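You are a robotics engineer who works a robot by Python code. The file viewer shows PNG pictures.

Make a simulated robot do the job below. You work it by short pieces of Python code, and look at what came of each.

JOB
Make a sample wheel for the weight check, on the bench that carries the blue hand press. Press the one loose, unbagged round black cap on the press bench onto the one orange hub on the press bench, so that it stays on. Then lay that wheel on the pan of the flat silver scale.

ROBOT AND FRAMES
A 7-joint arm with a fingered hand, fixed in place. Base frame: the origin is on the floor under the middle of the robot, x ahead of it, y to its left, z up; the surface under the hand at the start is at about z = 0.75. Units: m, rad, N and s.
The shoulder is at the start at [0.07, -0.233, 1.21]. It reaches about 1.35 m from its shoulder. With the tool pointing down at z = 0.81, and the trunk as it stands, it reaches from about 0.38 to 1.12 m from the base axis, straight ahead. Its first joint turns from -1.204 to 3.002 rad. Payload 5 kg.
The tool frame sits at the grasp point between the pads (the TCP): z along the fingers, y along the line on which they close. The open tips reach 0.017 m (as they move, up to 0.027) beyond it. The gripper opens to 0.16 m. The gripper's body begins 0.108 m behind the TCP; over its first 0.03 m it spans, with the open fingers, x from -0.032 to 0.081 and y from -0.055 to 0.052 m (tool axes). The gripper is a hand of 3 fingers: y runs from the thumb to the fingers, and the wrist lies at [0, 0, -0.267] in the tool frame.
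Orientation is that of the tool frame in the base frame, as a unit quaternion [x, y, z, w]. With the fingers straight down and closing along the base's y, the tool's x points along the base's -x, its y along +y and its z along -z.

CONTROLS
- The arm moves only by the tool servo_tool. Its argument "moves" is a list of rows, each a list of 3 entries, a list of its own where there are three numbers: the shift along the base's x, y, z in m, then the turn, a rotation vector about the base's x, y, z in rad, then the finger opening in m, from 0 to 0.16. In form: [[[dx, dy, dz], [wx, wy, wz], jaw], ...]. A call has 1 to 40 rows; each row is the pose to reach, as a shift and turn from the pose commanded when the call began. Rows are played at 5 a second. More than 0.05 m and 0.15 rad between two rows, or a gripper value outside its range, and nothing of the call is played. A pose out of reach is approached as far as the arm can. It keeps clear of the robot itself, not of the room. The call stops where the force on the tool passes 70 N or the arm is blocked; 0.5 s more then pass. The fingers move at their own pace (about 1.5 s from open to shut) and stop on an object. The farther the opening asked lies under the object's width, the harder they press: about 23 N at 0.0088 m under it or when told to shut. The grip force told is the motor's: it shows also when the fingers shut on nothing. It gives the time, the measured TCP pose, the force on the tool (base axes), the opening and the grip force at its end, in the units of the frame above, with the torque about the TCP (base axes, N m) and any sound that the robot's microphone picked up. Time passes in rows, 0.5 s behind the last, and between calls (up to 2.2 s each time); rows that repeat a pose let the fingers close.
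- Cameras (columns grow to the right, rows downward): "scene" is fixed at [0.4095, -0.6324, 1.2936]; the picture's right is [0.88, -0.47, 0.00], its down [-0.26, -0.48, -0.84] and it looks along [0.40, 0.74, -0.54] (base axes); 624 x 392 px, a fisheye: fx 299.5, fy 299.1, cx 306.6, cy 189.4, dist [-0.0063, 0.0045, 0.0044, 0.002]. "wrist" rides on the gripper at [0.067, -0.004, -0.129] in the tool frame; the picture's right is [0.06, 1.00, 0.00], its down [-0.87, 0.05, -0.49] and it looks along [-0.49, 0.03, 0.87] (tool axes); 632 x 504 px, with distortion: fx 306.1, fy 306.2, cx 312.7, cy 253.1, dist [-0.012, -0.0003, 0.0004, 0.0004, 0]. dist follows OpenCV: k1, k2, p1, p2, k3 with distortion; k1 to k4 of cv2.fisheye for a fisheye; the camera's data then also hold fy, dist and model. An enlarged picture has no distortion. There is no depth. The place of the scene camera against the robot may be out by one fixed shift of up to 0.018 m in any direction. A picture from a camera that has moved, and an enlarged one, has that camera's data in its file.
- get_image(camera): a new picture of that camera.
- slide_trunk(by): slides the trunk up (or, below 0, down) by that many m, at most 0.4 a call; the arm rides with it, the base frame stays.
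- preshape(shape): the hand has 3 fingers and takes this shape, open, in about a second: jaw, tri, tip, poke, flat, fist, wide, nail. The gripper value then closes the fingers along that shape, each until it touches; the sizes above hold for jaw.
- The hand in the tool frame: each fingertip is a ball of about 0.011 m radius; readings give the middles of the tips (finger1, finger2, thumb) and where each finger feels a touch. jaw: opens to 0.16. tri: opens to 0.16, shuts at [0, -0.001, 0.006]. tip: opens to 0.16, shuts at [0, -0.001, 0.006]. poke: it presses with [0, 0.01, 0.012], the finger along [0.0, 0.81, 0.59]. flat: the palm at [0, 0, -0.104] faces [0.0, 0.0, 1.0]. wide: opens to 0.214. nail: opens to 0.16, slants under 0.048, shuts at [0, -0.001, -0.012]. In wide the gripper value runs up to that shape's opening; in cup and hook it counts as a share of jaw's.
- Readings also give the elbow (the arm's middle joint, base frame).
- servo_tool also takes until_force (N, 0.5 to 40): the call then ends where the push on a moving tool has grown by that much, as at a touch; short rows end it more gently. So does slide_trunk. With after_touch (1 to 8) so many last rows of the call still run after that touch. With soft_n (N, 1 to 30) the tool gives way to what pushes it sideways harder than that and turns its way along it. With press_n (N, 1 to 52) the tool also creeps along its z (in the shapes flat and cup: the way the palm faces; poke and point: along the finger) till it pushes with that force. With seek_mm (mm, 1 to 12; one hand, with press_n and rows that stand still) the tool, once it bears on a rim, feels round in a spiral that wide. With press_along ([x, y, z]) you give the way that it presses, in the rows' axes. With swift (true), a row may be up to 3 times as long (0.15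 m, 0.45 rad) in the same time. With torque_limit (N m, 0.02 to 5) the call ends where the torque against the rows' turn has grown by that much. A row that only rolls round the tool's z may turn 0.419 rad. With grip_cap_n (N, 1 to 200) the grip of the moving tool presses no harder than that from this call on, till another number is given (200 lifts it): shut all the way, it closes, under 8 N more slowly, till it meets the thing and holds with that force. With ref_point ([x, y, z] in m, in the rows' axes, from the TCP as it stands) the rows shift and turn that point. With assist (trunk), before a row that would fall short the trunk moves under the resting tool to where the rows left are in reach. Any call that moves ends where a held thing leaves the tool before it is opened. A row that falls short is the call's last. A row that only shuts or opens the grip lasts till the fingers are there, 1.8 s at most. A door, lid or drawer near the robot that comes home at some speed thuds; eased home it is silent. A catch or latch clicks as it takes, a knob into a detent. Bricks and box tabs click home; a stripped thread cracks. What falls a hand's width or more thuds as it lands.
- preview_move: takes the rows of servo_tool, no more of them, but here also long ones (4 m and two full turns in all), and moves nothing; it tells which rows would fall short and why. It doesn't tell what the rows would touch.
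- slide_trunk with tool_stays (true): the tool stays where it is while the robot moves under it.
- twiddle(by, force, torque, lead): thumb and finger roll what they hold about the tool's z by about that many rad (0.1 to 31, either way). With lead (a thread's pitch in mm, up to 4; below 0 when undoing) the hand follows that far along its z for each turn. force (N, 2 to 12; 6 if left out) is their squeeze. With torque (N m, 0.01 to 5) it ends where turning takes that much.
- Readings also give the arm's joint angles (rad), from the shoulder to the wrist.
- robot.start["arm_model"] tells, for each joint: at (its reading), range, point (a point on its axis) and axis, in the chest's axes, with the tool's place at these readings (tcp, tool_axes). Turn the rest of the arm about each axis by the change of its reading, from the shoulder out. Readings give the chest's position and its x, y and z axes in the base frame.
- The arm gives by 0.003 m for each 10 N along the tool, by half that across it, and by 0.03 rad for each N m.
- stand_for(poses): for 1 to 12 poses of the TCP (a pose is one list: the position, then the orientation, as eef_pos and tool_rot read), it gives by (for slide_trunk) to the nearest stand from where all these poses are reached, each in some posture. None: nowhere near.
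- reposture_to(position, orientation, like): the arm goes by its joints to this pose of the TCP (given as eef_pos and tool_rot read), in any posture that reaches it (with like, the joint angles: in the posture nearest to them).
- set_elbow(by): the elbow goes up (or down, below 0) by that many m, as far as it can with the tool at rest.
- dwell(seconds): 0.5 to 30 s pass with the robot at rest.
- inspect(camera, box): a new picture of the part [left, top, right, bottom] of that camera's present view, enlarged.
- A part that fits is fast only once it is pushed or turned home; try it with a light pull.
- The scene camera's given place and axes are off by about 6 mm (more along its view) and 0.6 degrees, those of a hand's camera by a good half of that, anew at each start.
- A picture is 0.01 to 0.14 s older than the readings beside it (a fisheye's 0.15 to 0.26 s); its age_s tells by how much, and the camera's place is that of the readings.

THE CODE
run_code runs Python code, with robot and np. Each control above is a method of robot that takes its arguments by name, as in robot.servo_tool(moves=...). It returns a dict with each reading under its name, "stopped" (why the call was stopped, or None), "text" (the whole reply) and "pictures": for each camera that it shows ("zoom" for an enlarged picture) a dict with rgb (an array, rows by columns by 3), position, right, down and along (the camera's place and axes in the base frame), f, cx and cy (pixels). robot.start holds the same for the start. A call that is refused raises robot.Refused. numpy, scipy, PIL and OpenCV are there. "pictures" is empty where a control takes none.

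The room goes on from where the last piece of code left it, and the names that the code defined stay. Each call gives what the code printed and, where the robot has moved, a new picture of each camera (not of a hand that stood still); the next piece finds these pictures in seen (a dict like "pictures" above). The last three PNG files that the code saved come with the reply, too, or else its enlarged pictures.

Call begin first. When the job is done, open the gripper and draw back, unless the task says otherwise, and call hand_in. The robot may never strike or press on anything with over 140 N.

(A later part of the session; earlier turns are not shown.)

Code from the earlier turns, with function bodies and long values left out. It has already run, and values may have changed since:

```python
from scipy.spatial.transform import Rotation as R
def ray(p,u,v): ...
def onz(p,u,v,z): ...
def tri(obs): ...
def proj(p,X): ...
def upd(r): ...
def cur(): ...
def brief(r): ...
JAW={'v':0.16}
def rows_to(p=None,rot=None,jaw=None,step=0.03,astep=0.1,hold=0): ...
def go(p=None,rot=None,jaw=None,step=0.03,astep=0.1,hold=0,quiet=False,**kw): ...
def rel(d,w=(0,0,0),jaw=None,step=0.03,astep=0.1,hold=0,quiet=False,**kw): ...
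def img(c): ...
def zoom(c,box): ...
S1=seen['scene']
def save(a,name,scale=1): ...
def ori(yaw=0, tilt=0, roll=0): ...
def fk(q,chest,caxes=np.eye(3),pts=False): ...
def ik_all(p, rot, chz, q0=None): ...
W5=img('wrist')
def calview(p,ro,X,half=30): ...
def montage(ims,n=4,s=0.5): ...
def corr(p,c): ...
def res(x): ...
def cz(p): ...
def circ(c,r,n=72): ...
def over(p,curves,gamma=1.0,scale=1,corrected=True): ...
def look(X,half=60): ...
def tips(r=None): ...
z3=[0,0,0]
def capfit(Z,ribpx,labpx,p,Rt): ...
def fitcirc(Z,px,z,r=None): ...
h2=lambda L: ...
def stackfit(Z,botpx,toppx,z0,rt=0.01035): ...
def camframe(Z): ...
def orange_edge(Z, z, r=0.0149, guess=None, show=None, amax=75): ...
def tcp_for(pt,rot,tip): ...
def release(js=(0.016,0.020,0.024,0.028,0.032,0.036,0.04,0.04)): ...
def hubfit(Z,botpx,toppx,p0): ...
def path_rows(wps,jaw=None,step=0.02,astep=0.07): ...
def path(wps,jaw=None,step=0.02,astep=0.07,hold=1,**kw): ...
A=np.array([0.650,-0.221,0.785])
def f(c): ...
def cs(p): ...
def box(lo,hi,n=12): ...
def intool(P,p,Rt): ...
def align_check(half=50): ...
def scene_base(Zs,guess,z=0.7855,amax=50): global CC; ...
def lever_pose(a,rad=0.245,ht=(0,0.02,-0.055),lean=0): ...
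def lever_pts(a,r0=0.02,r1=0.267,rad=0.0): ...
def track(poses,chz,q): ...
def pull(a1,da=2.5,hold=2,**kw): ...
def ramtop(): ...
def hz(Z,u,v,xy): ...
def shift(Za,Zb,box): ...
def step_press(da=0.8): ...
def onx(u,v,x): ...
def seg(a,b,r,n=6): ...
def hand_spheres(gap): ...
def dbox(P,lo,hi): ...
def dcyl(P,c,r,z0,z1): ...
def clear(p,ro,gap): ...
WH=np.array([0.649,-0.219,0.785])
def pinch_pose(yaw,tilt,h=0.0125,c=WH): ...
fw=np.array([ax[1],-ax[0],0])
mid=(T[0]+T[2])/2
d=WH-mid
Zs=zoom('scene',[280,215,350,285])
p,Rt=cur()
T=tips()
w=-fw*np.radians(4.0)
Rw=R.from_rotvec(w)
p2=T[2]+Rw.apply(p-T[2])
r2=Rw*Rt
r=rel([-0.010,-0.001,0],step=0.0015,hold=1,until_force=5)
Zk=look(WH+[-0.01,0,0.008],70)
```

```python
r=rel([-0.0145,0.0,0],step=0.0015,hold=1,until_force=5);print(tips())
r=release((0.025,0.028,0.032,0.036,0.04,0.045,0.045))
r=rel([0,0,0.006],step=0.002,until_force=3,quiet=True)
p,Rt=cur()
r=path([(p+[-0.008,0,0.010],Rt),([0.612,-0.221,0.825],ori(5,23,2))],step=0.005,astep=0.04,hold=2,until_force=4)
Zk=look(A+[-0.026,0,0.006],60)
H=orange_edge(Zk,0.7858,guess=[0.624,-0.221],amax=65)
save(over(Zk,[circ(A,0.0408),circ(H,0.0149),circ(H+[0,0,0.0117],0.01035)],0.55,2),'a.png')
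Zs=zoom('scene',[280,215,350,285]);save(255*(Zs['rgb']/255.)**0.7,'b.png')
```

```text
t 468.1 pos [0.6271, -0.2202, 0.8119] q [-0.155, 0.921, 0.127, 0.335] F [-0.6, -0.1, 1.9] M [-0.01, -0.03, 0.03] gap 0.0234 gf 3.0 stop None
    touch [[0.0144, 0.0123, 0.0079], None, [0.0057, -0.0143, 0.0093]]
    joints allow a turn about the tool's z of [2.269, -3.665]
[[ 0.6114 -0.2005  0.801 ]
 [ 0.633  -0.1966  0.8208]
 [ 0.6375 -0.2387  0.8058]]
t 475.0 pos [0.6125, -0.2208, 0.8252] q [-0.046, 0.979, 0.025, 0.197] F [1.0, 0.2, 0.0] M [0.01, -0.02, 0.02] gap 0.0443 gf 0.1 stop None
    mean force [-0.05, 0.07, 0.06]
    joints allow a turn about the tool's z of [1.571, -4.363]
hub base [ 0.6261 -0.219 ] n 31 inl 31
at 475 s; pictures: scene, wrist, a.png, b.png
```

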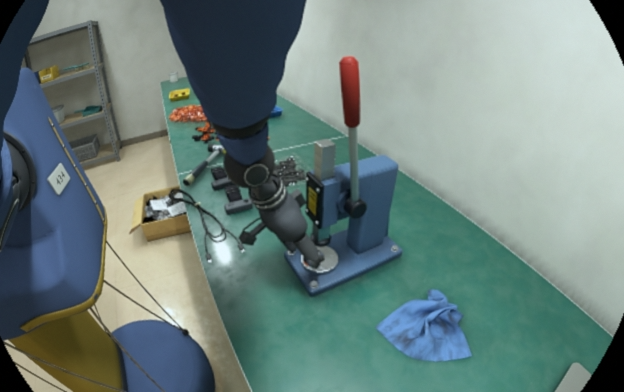

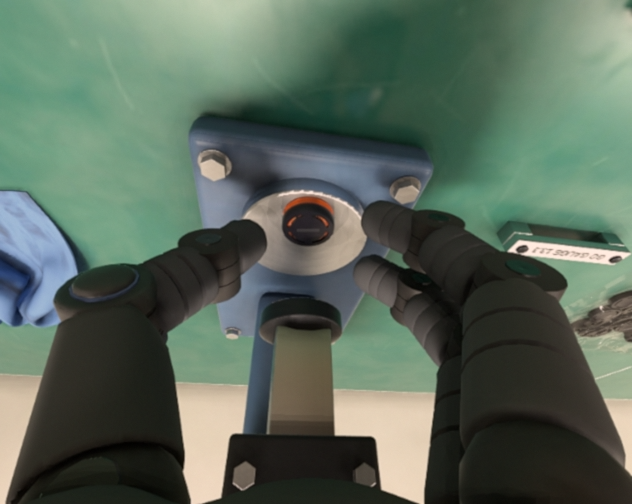

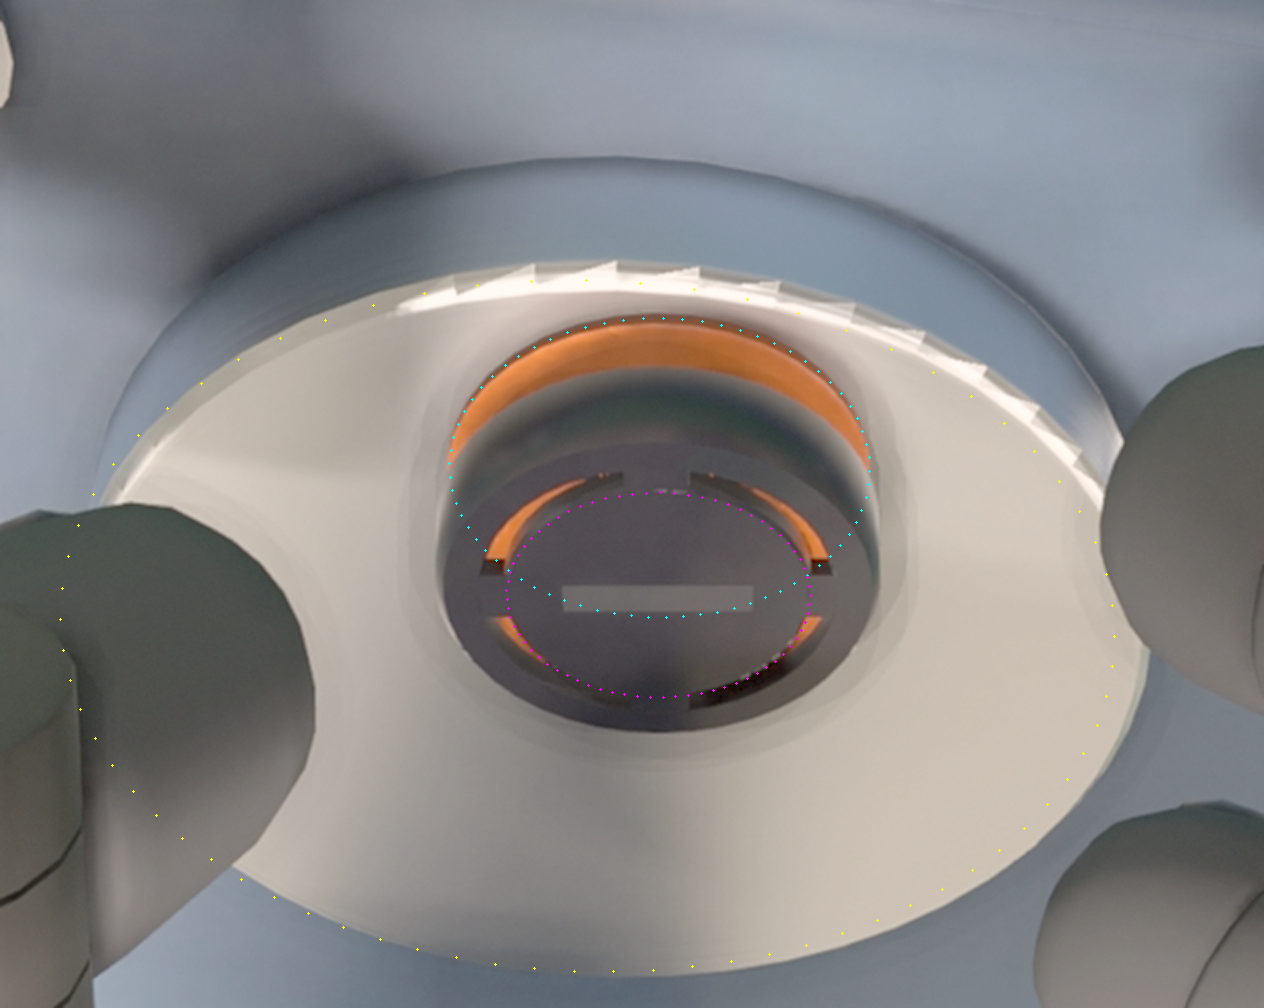

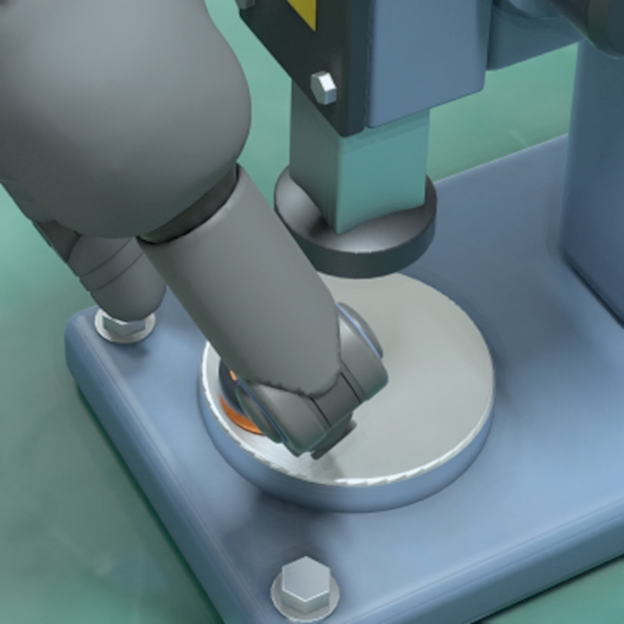

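```python
r=path([([0.603,-0.221,0.822],ori(0,21,2))],step=0.005,astep=0.04,until_force=4)
r=upd(robot.preshape(shape='nail'))
r=rel([0,0,0],jaw=0.041,hold=6,grip_cap_n=200,quiet=True)
RW=ori(0,21,2)
r=path([([0.6255,-0.2205,0.812],RW),([0.6255,-0.2205,0.799],RW)],step=0.004,hold=1,until_force=3)
r=rel([0,0,-0.009],step=0.001,until_force=1.3);print(tips())
Zk=look(A+[-0.026,0,0.006],70)
H=orange_edge(Zk,0.7858,guess=[0.624,-0.221],amax=65)
save(over(Zk,[circ(A,0.0408),circ(H,0.0149),tips()],0.55,1),'a.png')
```

```text
t 476.4 pos [0.6026, -0.2195, 0.8222] q [-0.004, 0.983, 0.02, 0.183] F [0.0, -0.7, -0.4] M [0.0, 0.0, -0.02] gap 0.0443 gf 0.1 stop None
    joints allow a turn about the tool's z of [1.396, -4.538]
t 483.7 pos [0.6264, -0.2215, 0.7981] q [-0.004, 0.984, 0.018, 0.18] F [-0.8, -0.1, -1.0] M [0.02, 0.02, -0.03] gap 0.0387 gf 0.0 stop None
    joints allow a turn about the tool's z of [1.396, -4.363]
t 485.8 pos [0.6272, -0.2216, 0.7892] q [-0.004, 0.984, 0.018, 0.18] F [-0.1, -0.4, -0.5] M [0.0, -0.03, 0.01] gap 0.0387 gf 0.0 stop None
    joints allow a turn about the tool's z of [1.396, -4.363]
[[ 0.6083 -0.1919  0.796 ]
 [ 0.6366 -0.1913  0.8069]
 [ 0.6237 -0.2533  0.7998]]
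hub base [ 0.6249 -0.2198] n 31 inl 25
at 486 s; pictures: scene, wrist, a.png
```

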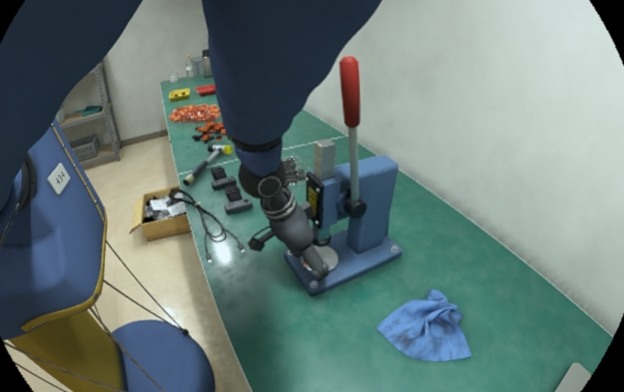

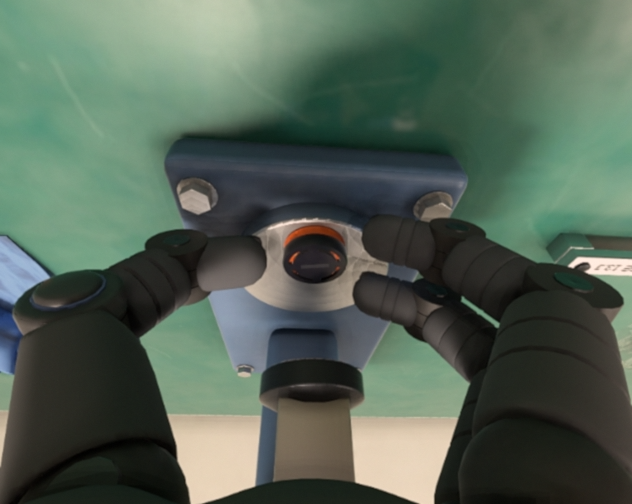

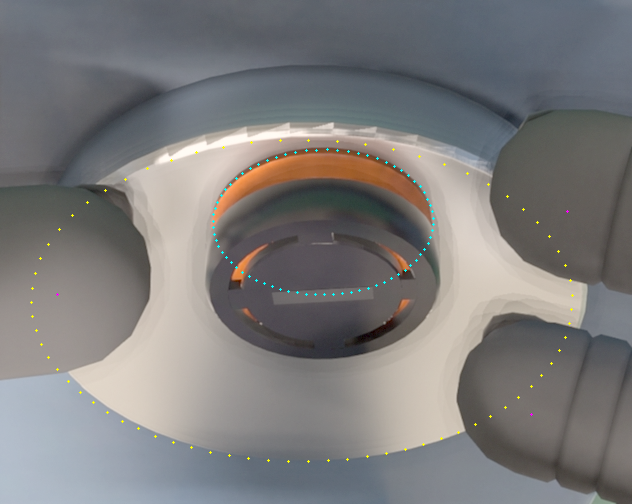

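```python
r=rel([0,0.0007,0.0007],hold=1,quiet=True)
r=upd(robot.servo_tool(moves=[[z3,z3,0.0]]*7,grip_cap_n=5));JAW['v']=0.0;brief(r);print(r['fingertips'])
r=rel([0,0,0.008],step=0.002,hold=4,until_force=5);print(r['fingertips'])
Zk=look(A+[-0.026,0,0.012],60)
save(over(Zk,[circ(A,0.0408),tips()],0.55,2),'a.png')
Zs=zoom('scene',[280,215,350,285]);save(255*(Zs['rgb']/255.)**0.7,'b.png')
```

```text
t 488.9 pos [0.6261, -0.2207, 0.7894] q [-0.004, 0.984, 0.018, 0.18] F [-0.7, -0.4, 1.8] M [0.03, 0.0, -0.01] gap 0.0192 gf 4.8 stop None
    mean force [-0.08, 0.04, 0.47]
    touch [[0.0085, 0.0117, -0.0032], [-0.009, 0.0133, -0.0009], [-0.0011, -0.014, -0.0092]]
    joints allow a turn about the tool's z of [1.396, -4.363]
[[0.015, 0.0178, -0.0123], [-0.0148, 0.0202, -0.0118], [0.0001, -0.0225, -0.0135]]
t 490.7 pos [0.6261, -0.2206, 0.7971] q [-0.004, 0.984, 0.018, 0.18] F [-0.3, 0.8, 0.5] M [0.03, 0.01, 0.04] gap 0.0183 gf 4.8 stop None
    mean force [-0.15, 0.08, 0.26]
    touch [[0.0091, 0.0111, -0.0045], [-0.0092, 0.0133, -0.0013], [-0.0011, -0.014, -0.009]]
    joints allow a turn about the tool's z of [1.396, -4.363]
[[0.0148, 0.017, -0.0123], [-0.0148, 0.0202, -0.0118], [0.0001, -0.0225, -0.0135]]
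at 491 s; pictures: scene, wrist, a.png, b.png
```

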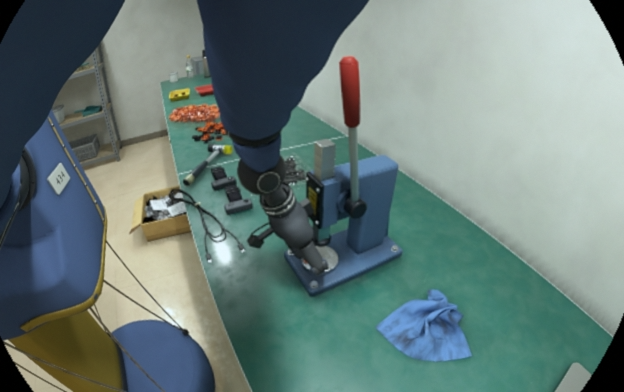

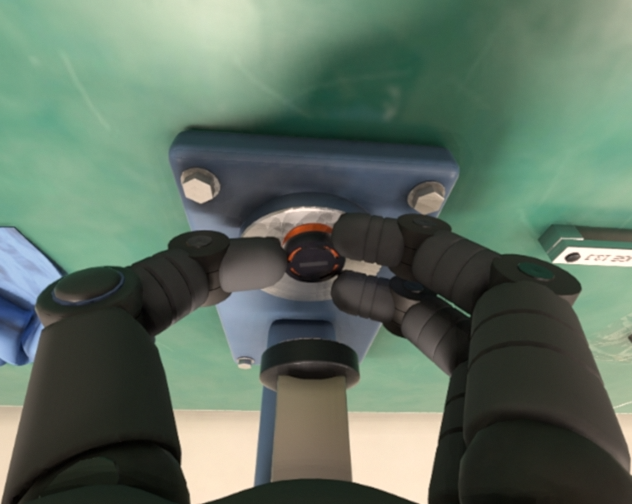

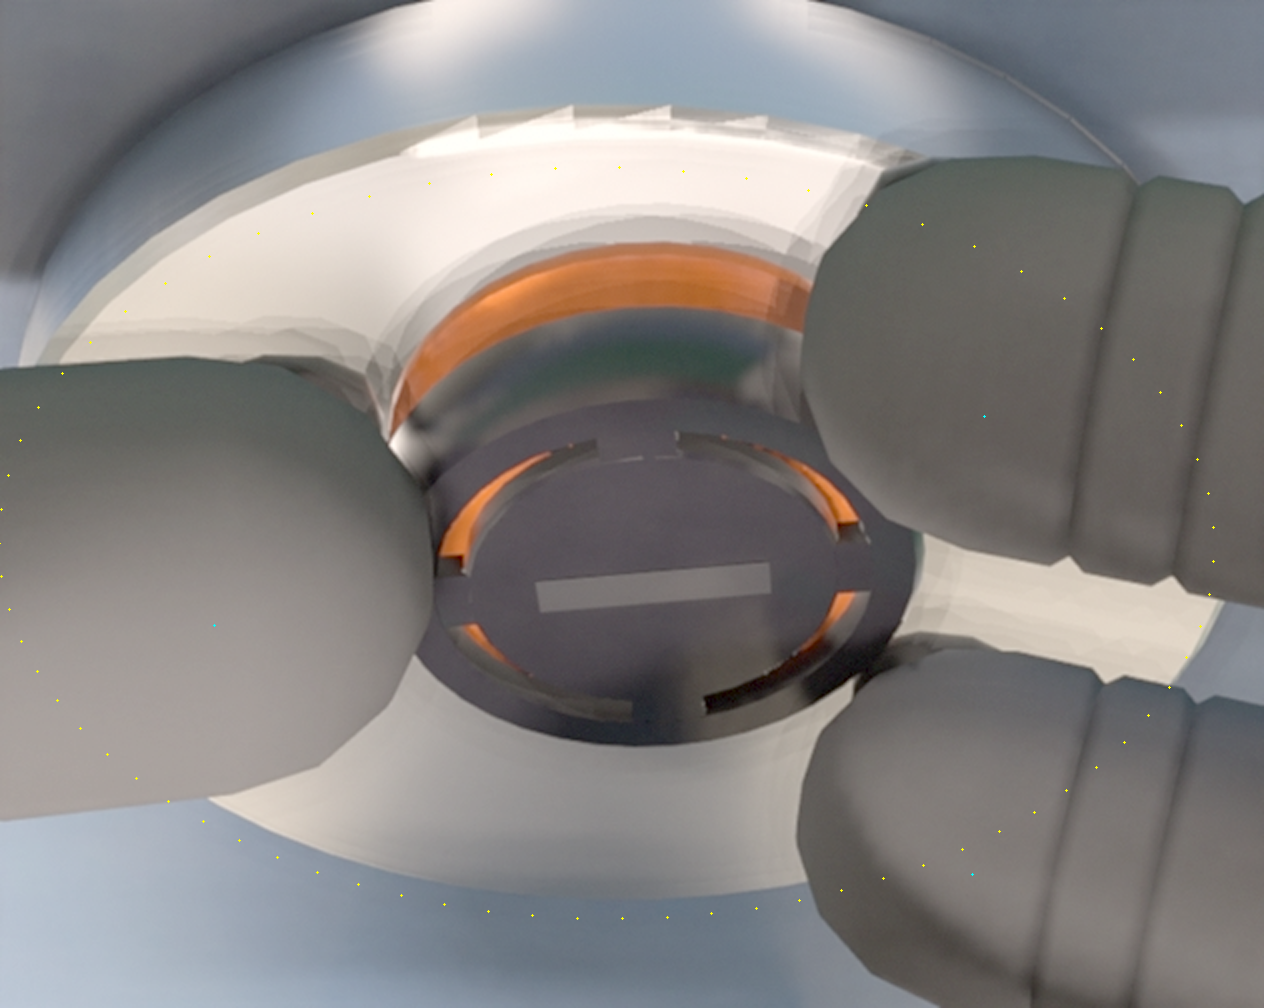

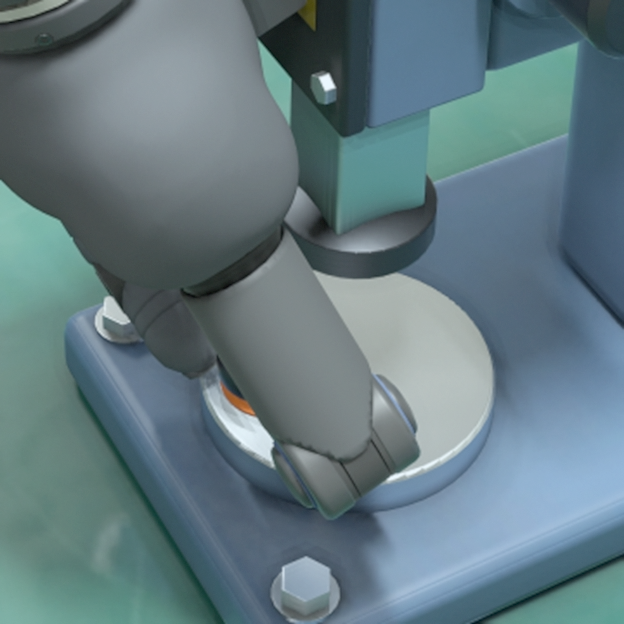

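```python
for z in (0.765,0.775):
    print([onz(cz(W5),u,v,z) for u,v in [(218,342),(359,347),(229,449),(342,451),(242,357),(288,358)]])
r=path([([0.60,-0.221,0.802],RW),([0.59,-0.30,0.802],ori(3,19,2)),([0.59,-0.42,0.795],ori(5,15,2))],step=0.01,hold=2,until_force=6);print(r['fingertips'],r['joint angles'])
p,Rt=cur()
Zk=look(p+Rt.apply([0.002,0,0.0]),44)
save((255*(Zk['rgb']/255.)**0.55),'a.png',1)
```

```text
[array([ 0.7547, -0.9435,  0.765 ]), array([ 0.7523, -0.7781,  0.765 ]), array([ 0.9799, -0.9468,  0.765 ]), array([ 0.9743, -0.7735,  0.765 ]), array([ 0.7778, -0.9167,  0.765 ]), array([ 0.776 , -0.8612,  0.765 ])]
[array([ 0.7444, -0.9399,  0.775 ]), array([ 0.742 , -0.7809,  0.775 ]), array([ 0.9609, -0.9431,  0.775 ]), array([ 0.9555, -0.7765,  0.775 ]), array([ 0.7666, -0.9141,  0.775 ]), array([ 0.7648, -0.8608,  0.775 ])]
t 500.6 pos [0.5894, -0.4202, 0.7969] q [-0.044, 0.99, 0.023, 0.133] F [-0.3, -0.4, 0.3] M [0.02, -0.01, -0.02] gap 0.0184 gf 5.4 stop None
    mean force [0.11, 0.01, -0.17]
    touch [[0.0083, 0.0108, -0.0051], [-0.0091, 0.0131, -0.001], [-0.0004, -0.0138, -0.0091]]
    joints allow a turn about the tool's z of [2.094, -3.84]
[[0.0148, 0.017, -0.0123], [-0.0148, 0.0202, -0.0118], [0.0004, -0.0235, -0.0125]] [-0.651, 1.976, 0.492, 2.327, -1.021, -0.098, 0.906]
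at 501 s; pictures: scene, wrist, a.png
```

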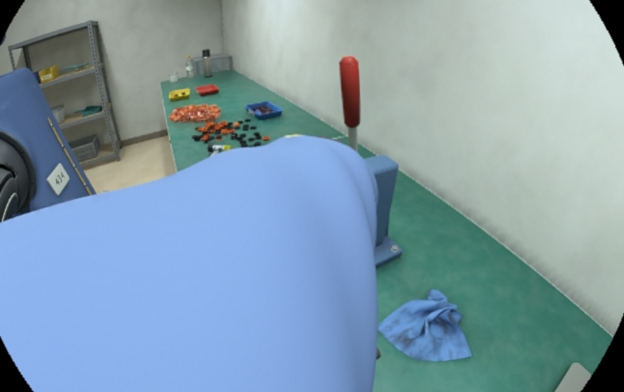

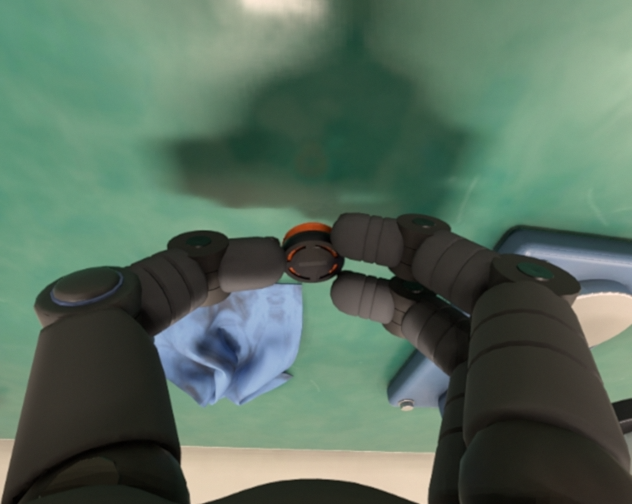

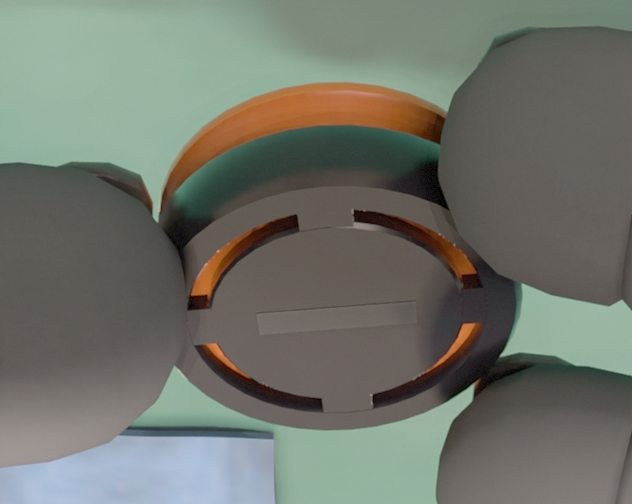

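```python
RS=ori(-15,16,2)
r=path([([0.60,-0.62,0.80],ori(-5,16,2)),([0.69,-0.84,0.815],RS)],step=0.02,hold=2);print(r['joint angles'],r['elbow'])
W7=img('wrist')
def rect(z): return np.array([[x,y,z] for x in np.linspace(0.75,0.97,20) for y in (-0.943,-0.778)]+[[x,y,z] for y in np.linspace(-0.943,-0.778,20) for x in (0.75,0.97)])
save(over(W7,[rect(0.768),[[0.865,-0.861,0.768]]],1,2),'a.png')
Zs=zoom('scene',[504,290,624,392]);save(Zs['rgb'],'b.png')
```

```text
t 505.8 pos [0.6891, -0.8399, 0.8138] q [0.126, 0.982, -0.005, 0.14] F [0.0, -0.3, -0.4] M [0.0, -0.06, 0.0] gap 0.0184 gf 5.2 stop None
    mean force [0.3, -0.3, -0.27]
    touch [[0.0088, 0.0104, -0.0049], [-0.0096, 0.013, -0.0017], [0.001, -0.0152, -0.0084]]
    joints allow a turn about the tool's z of [2.618, -4.014]
[-0.508, 1.787, 0.358, 1.522, -1.141, 0.12, 0.354] [0.1671, -0.781, 1.2229]
at 506 s; pictures: scene, wrist, a.png, b.png
```

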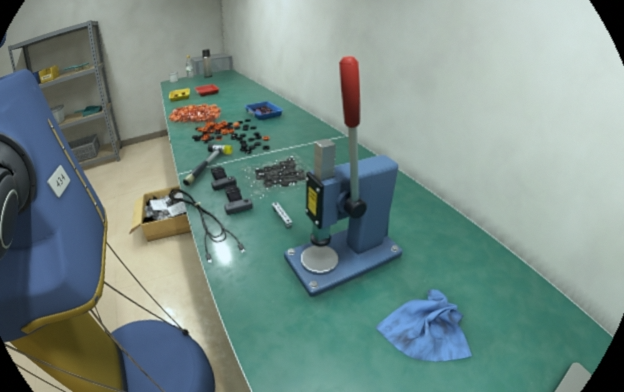

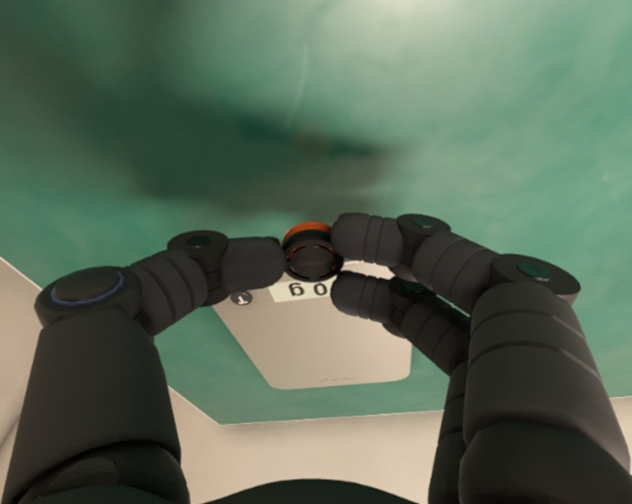

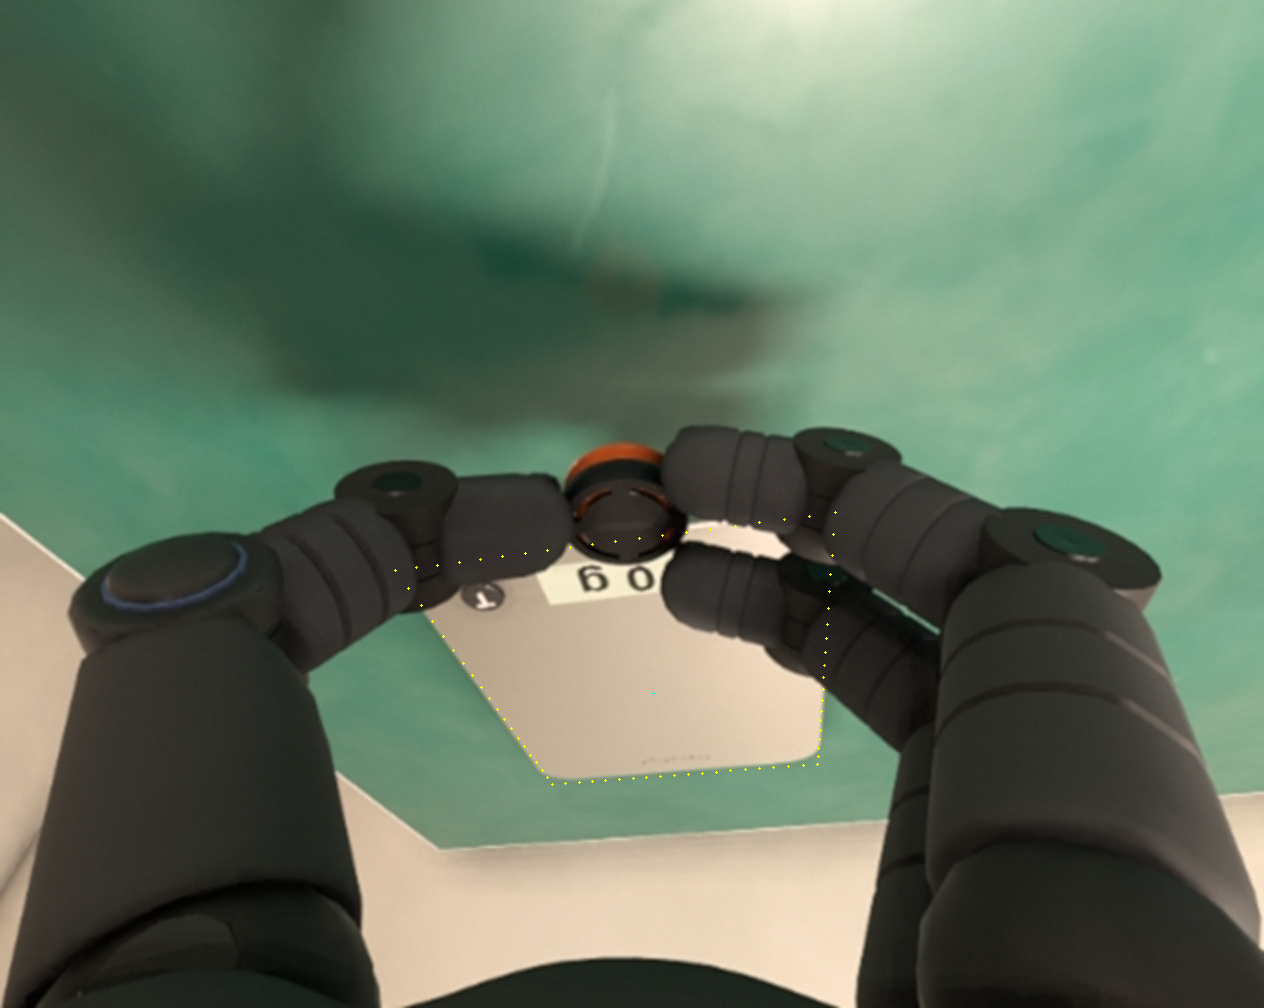

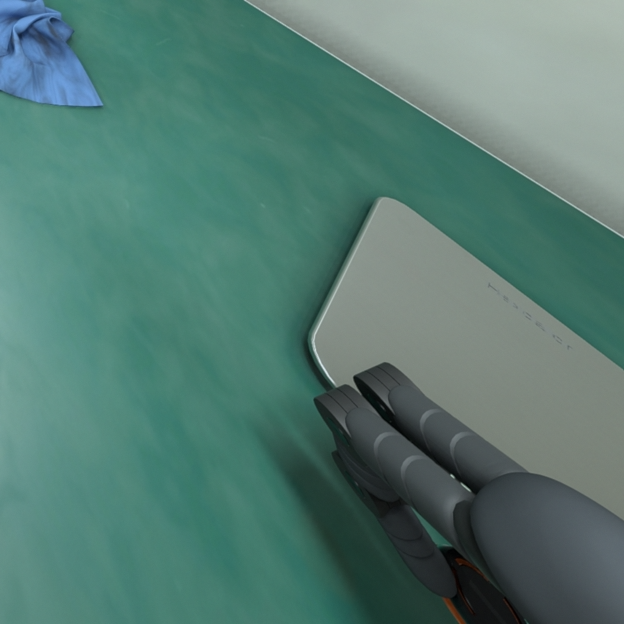

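```python
RS=ori(-15,15,2)
r=path([([0.868,-0.861,0.81],RS),([0.868,-0.861,0.785],RS)],step=0.012,hold=1,until_force=4)
r=rel([0,0,-0.02],step=0.001,until_force=1.2)
p,Rt=cur()
Zk=look(p+Rt.apply([0.002,0,0.0]),60)
save((255*(Zk['rgb']/255.)**0.6),'a.png',1)
```

```text
t 515.2 pos [0.8688, -0.8608, 0.7862] q [0.126, 0.983, 0.002, 0.132] F [-0.3, -0.8, -0.2] M [0.02, 0.01, -0.01] gap 0.0175 gf 5.4 stop None
    touch [[0.0083, 0.0095, -0.0036], [-0.0088, 0.0115, -0.0021], [-0.0014, -0.0159, -0.002]]
    joints allow a turn about the tool's z of [2.618, -4.363]
t 517.8 pos [0.8704, -0.8602, 0.7758] q [0.126, 0.983, 0.001, 0.132] F [0.6, -1.1, 1.4] M [-0.03, 0.05, 0.0] gap 0.0175 gf 5.0 stop stopped in row 10: the force on the tool changed by as much as was asked; the commanded pose now lies on the row's line, as far along as the tool got
    touch [[0.0089, 0.01, -0.0025], [-0.0096, 0.0119, -0.0023], [-0.001, -0.0161, -0.0017]]
    joints allow a turn about the tool's z of [2.618, -4.363]
    stopped in row 10 the force on the tool changed by as much as was asked; the commanded pose now lies on the row's line, as far along as the tool got
at 518 s; pictures: scene, wrist, a.png
```

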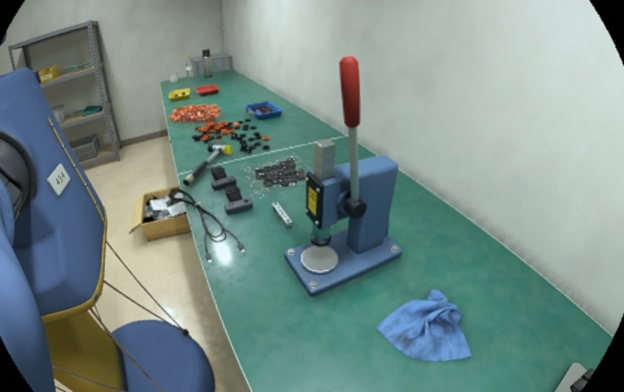

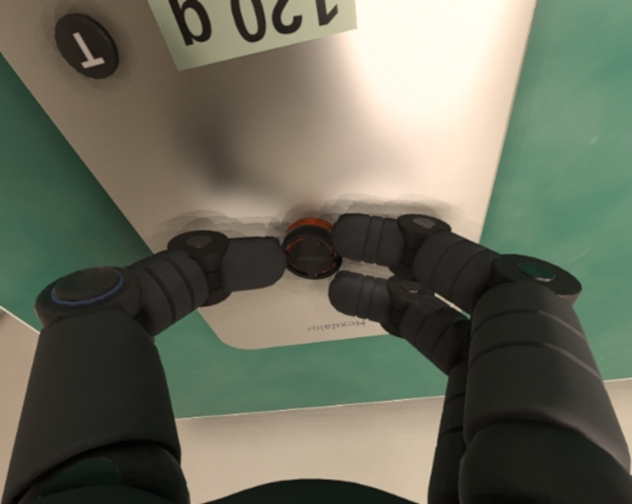

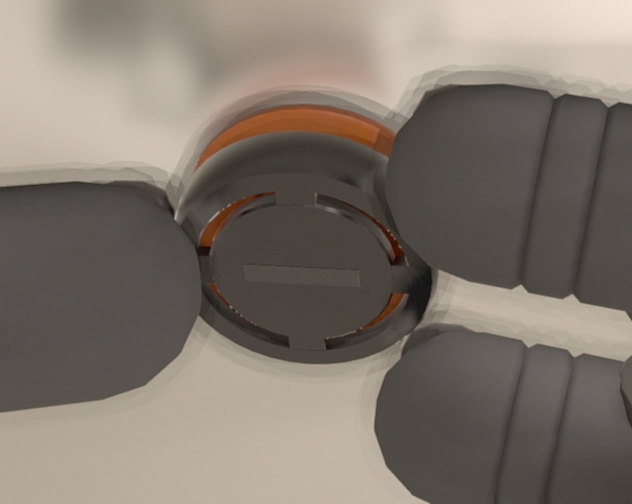

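```python
r=rel([0,0,0.0004],quiet=True)
r=release((0.012,0.016,0.020,0.024,0.028,0.032,0.036,0.04,0.04));brief(r)
r=rel([0,0,0.03],step=0.005,quiet=True)
r=path([([0.82,-0.861,0.83],ori(-5,25,0))],jaw=0.10,step=0.01,astep=0.05,hold=4)
r=upd(robot.dwell(seconds=2))
G=np.array([0.868,-0.861,0.768])
Zk=look(G+[0,0,0.006],36)
H=orange_edge(Zk,0.7685,guess=G,amax=60)
save(over(Zk,[circ(H,0.0149),circ(H+[0,0,0.0117],0.01035)],0.55,2),'a.png')
```

```text
t 521.3 pos [0.8683, -0.8606, 0.7777] q [0.126, 0.983, 0.002, 0.131] F [0.0, 1.0, -0.1] M [0.05, 0.02, 0.0] gap 0.0387 gf 0.0 stop None
    mean force [0.11, 0.07, 0.02]
    joints allow a turn about the tool's z of [2.618, -4.363]
t 525.4 pos [0.8197, -0.8611, 0.8303] q [0.045, 0.975, -0.01, 0.217] F [-0.6, 0.4, -0.1] M [-0.01, 0.04, -0.02] gap 0.0979 gf 0.0 stop None
    mean force [0.11, -0.18, 0.01]
    joints allow a turn about the tool's z of [2.793, -4.014]
hub base [ 0.8679 -0.8605] n 31 inl 27
at 527 s; pictures: scene, wrist, a.png
```

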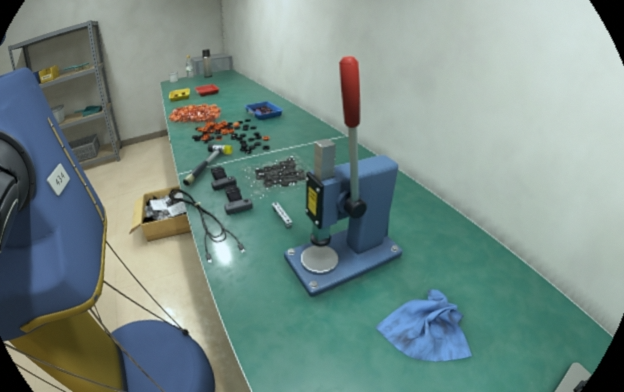

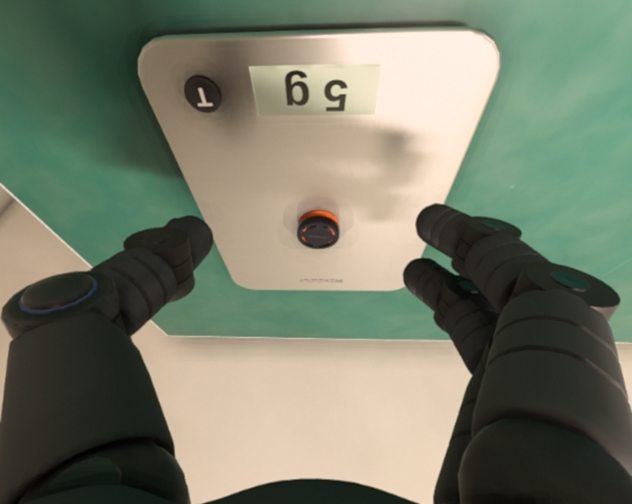

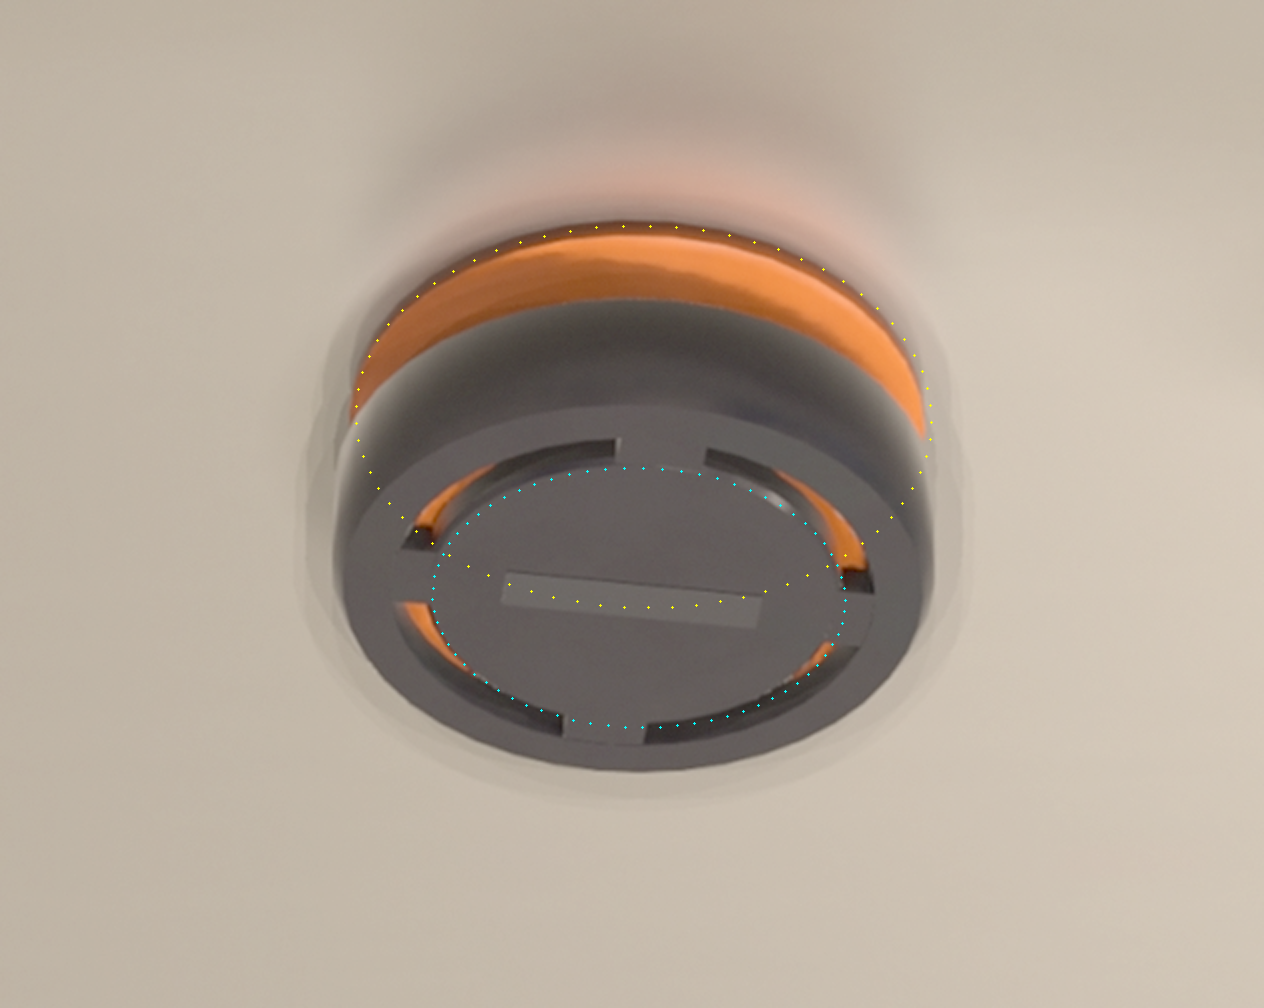

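```python
r=path([([0.70,-0.80,0.95],ori(0,10,0))],jaw=0.16,step=0.025,hold=2)
r=upd(robot.dwell(seconds=2))
S9=img('scene')
save(np.concatenate([S1['rgb'],S9['rgb']],1),'a.png')
Zs=zoom('scene',[504,290,624,392]);save(Zs['rgb'],'b.png')
```

```text
t 529.9 pos [0.7006, -0.7995, 0.9505] q [-0.001, 0.996, 0.002, 0.086] F [0.0, 0.5, 0.5] M [0.03, 0.0, 0.03] gap 0.1588 gf 0.0 stop None
    mean force [-0.4, -0.03, -0.04]
    joints allow a turn about the tool's z of [2.793, -3.665]
at 532 s; pictures: scene, wrist, a.png, b.png
```

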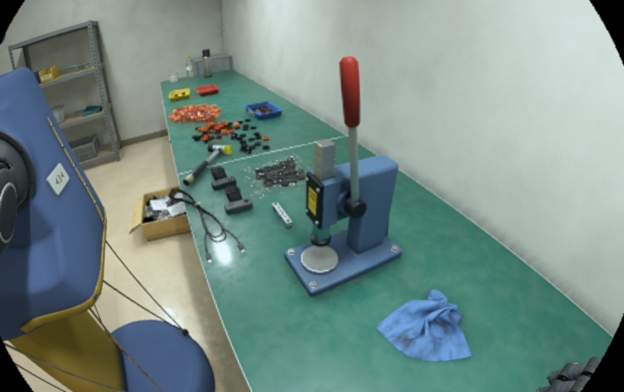

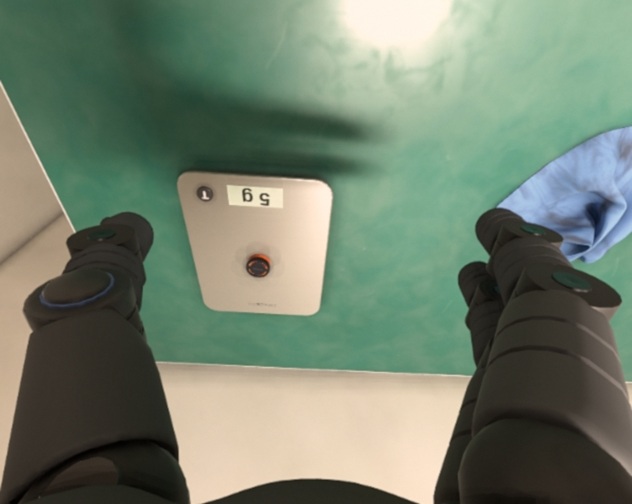

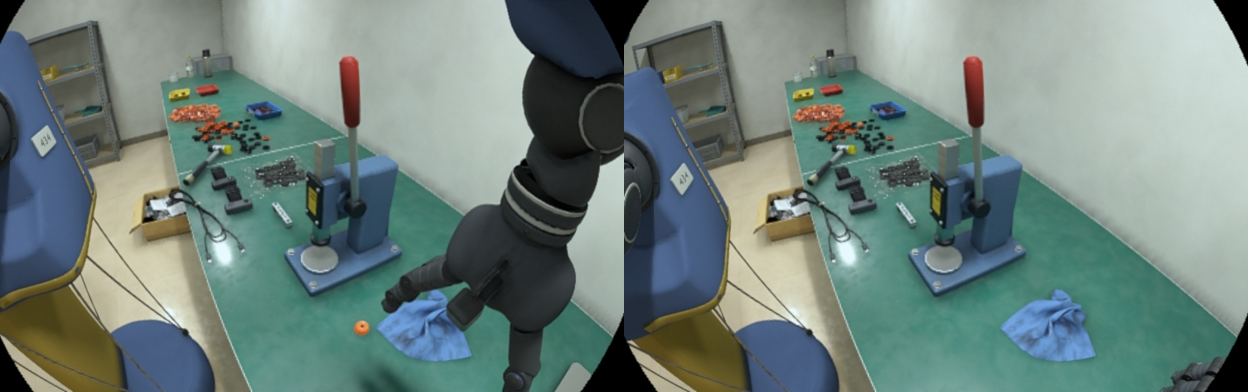

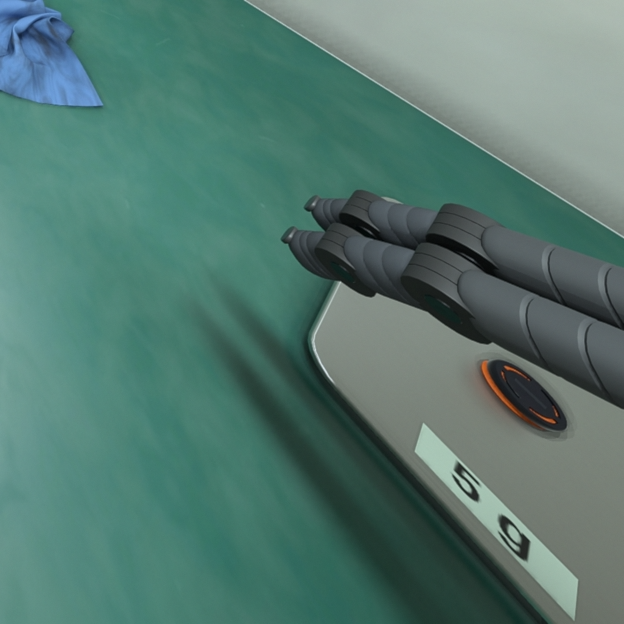

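Request:
hand_in()

```text
Handed in.
```

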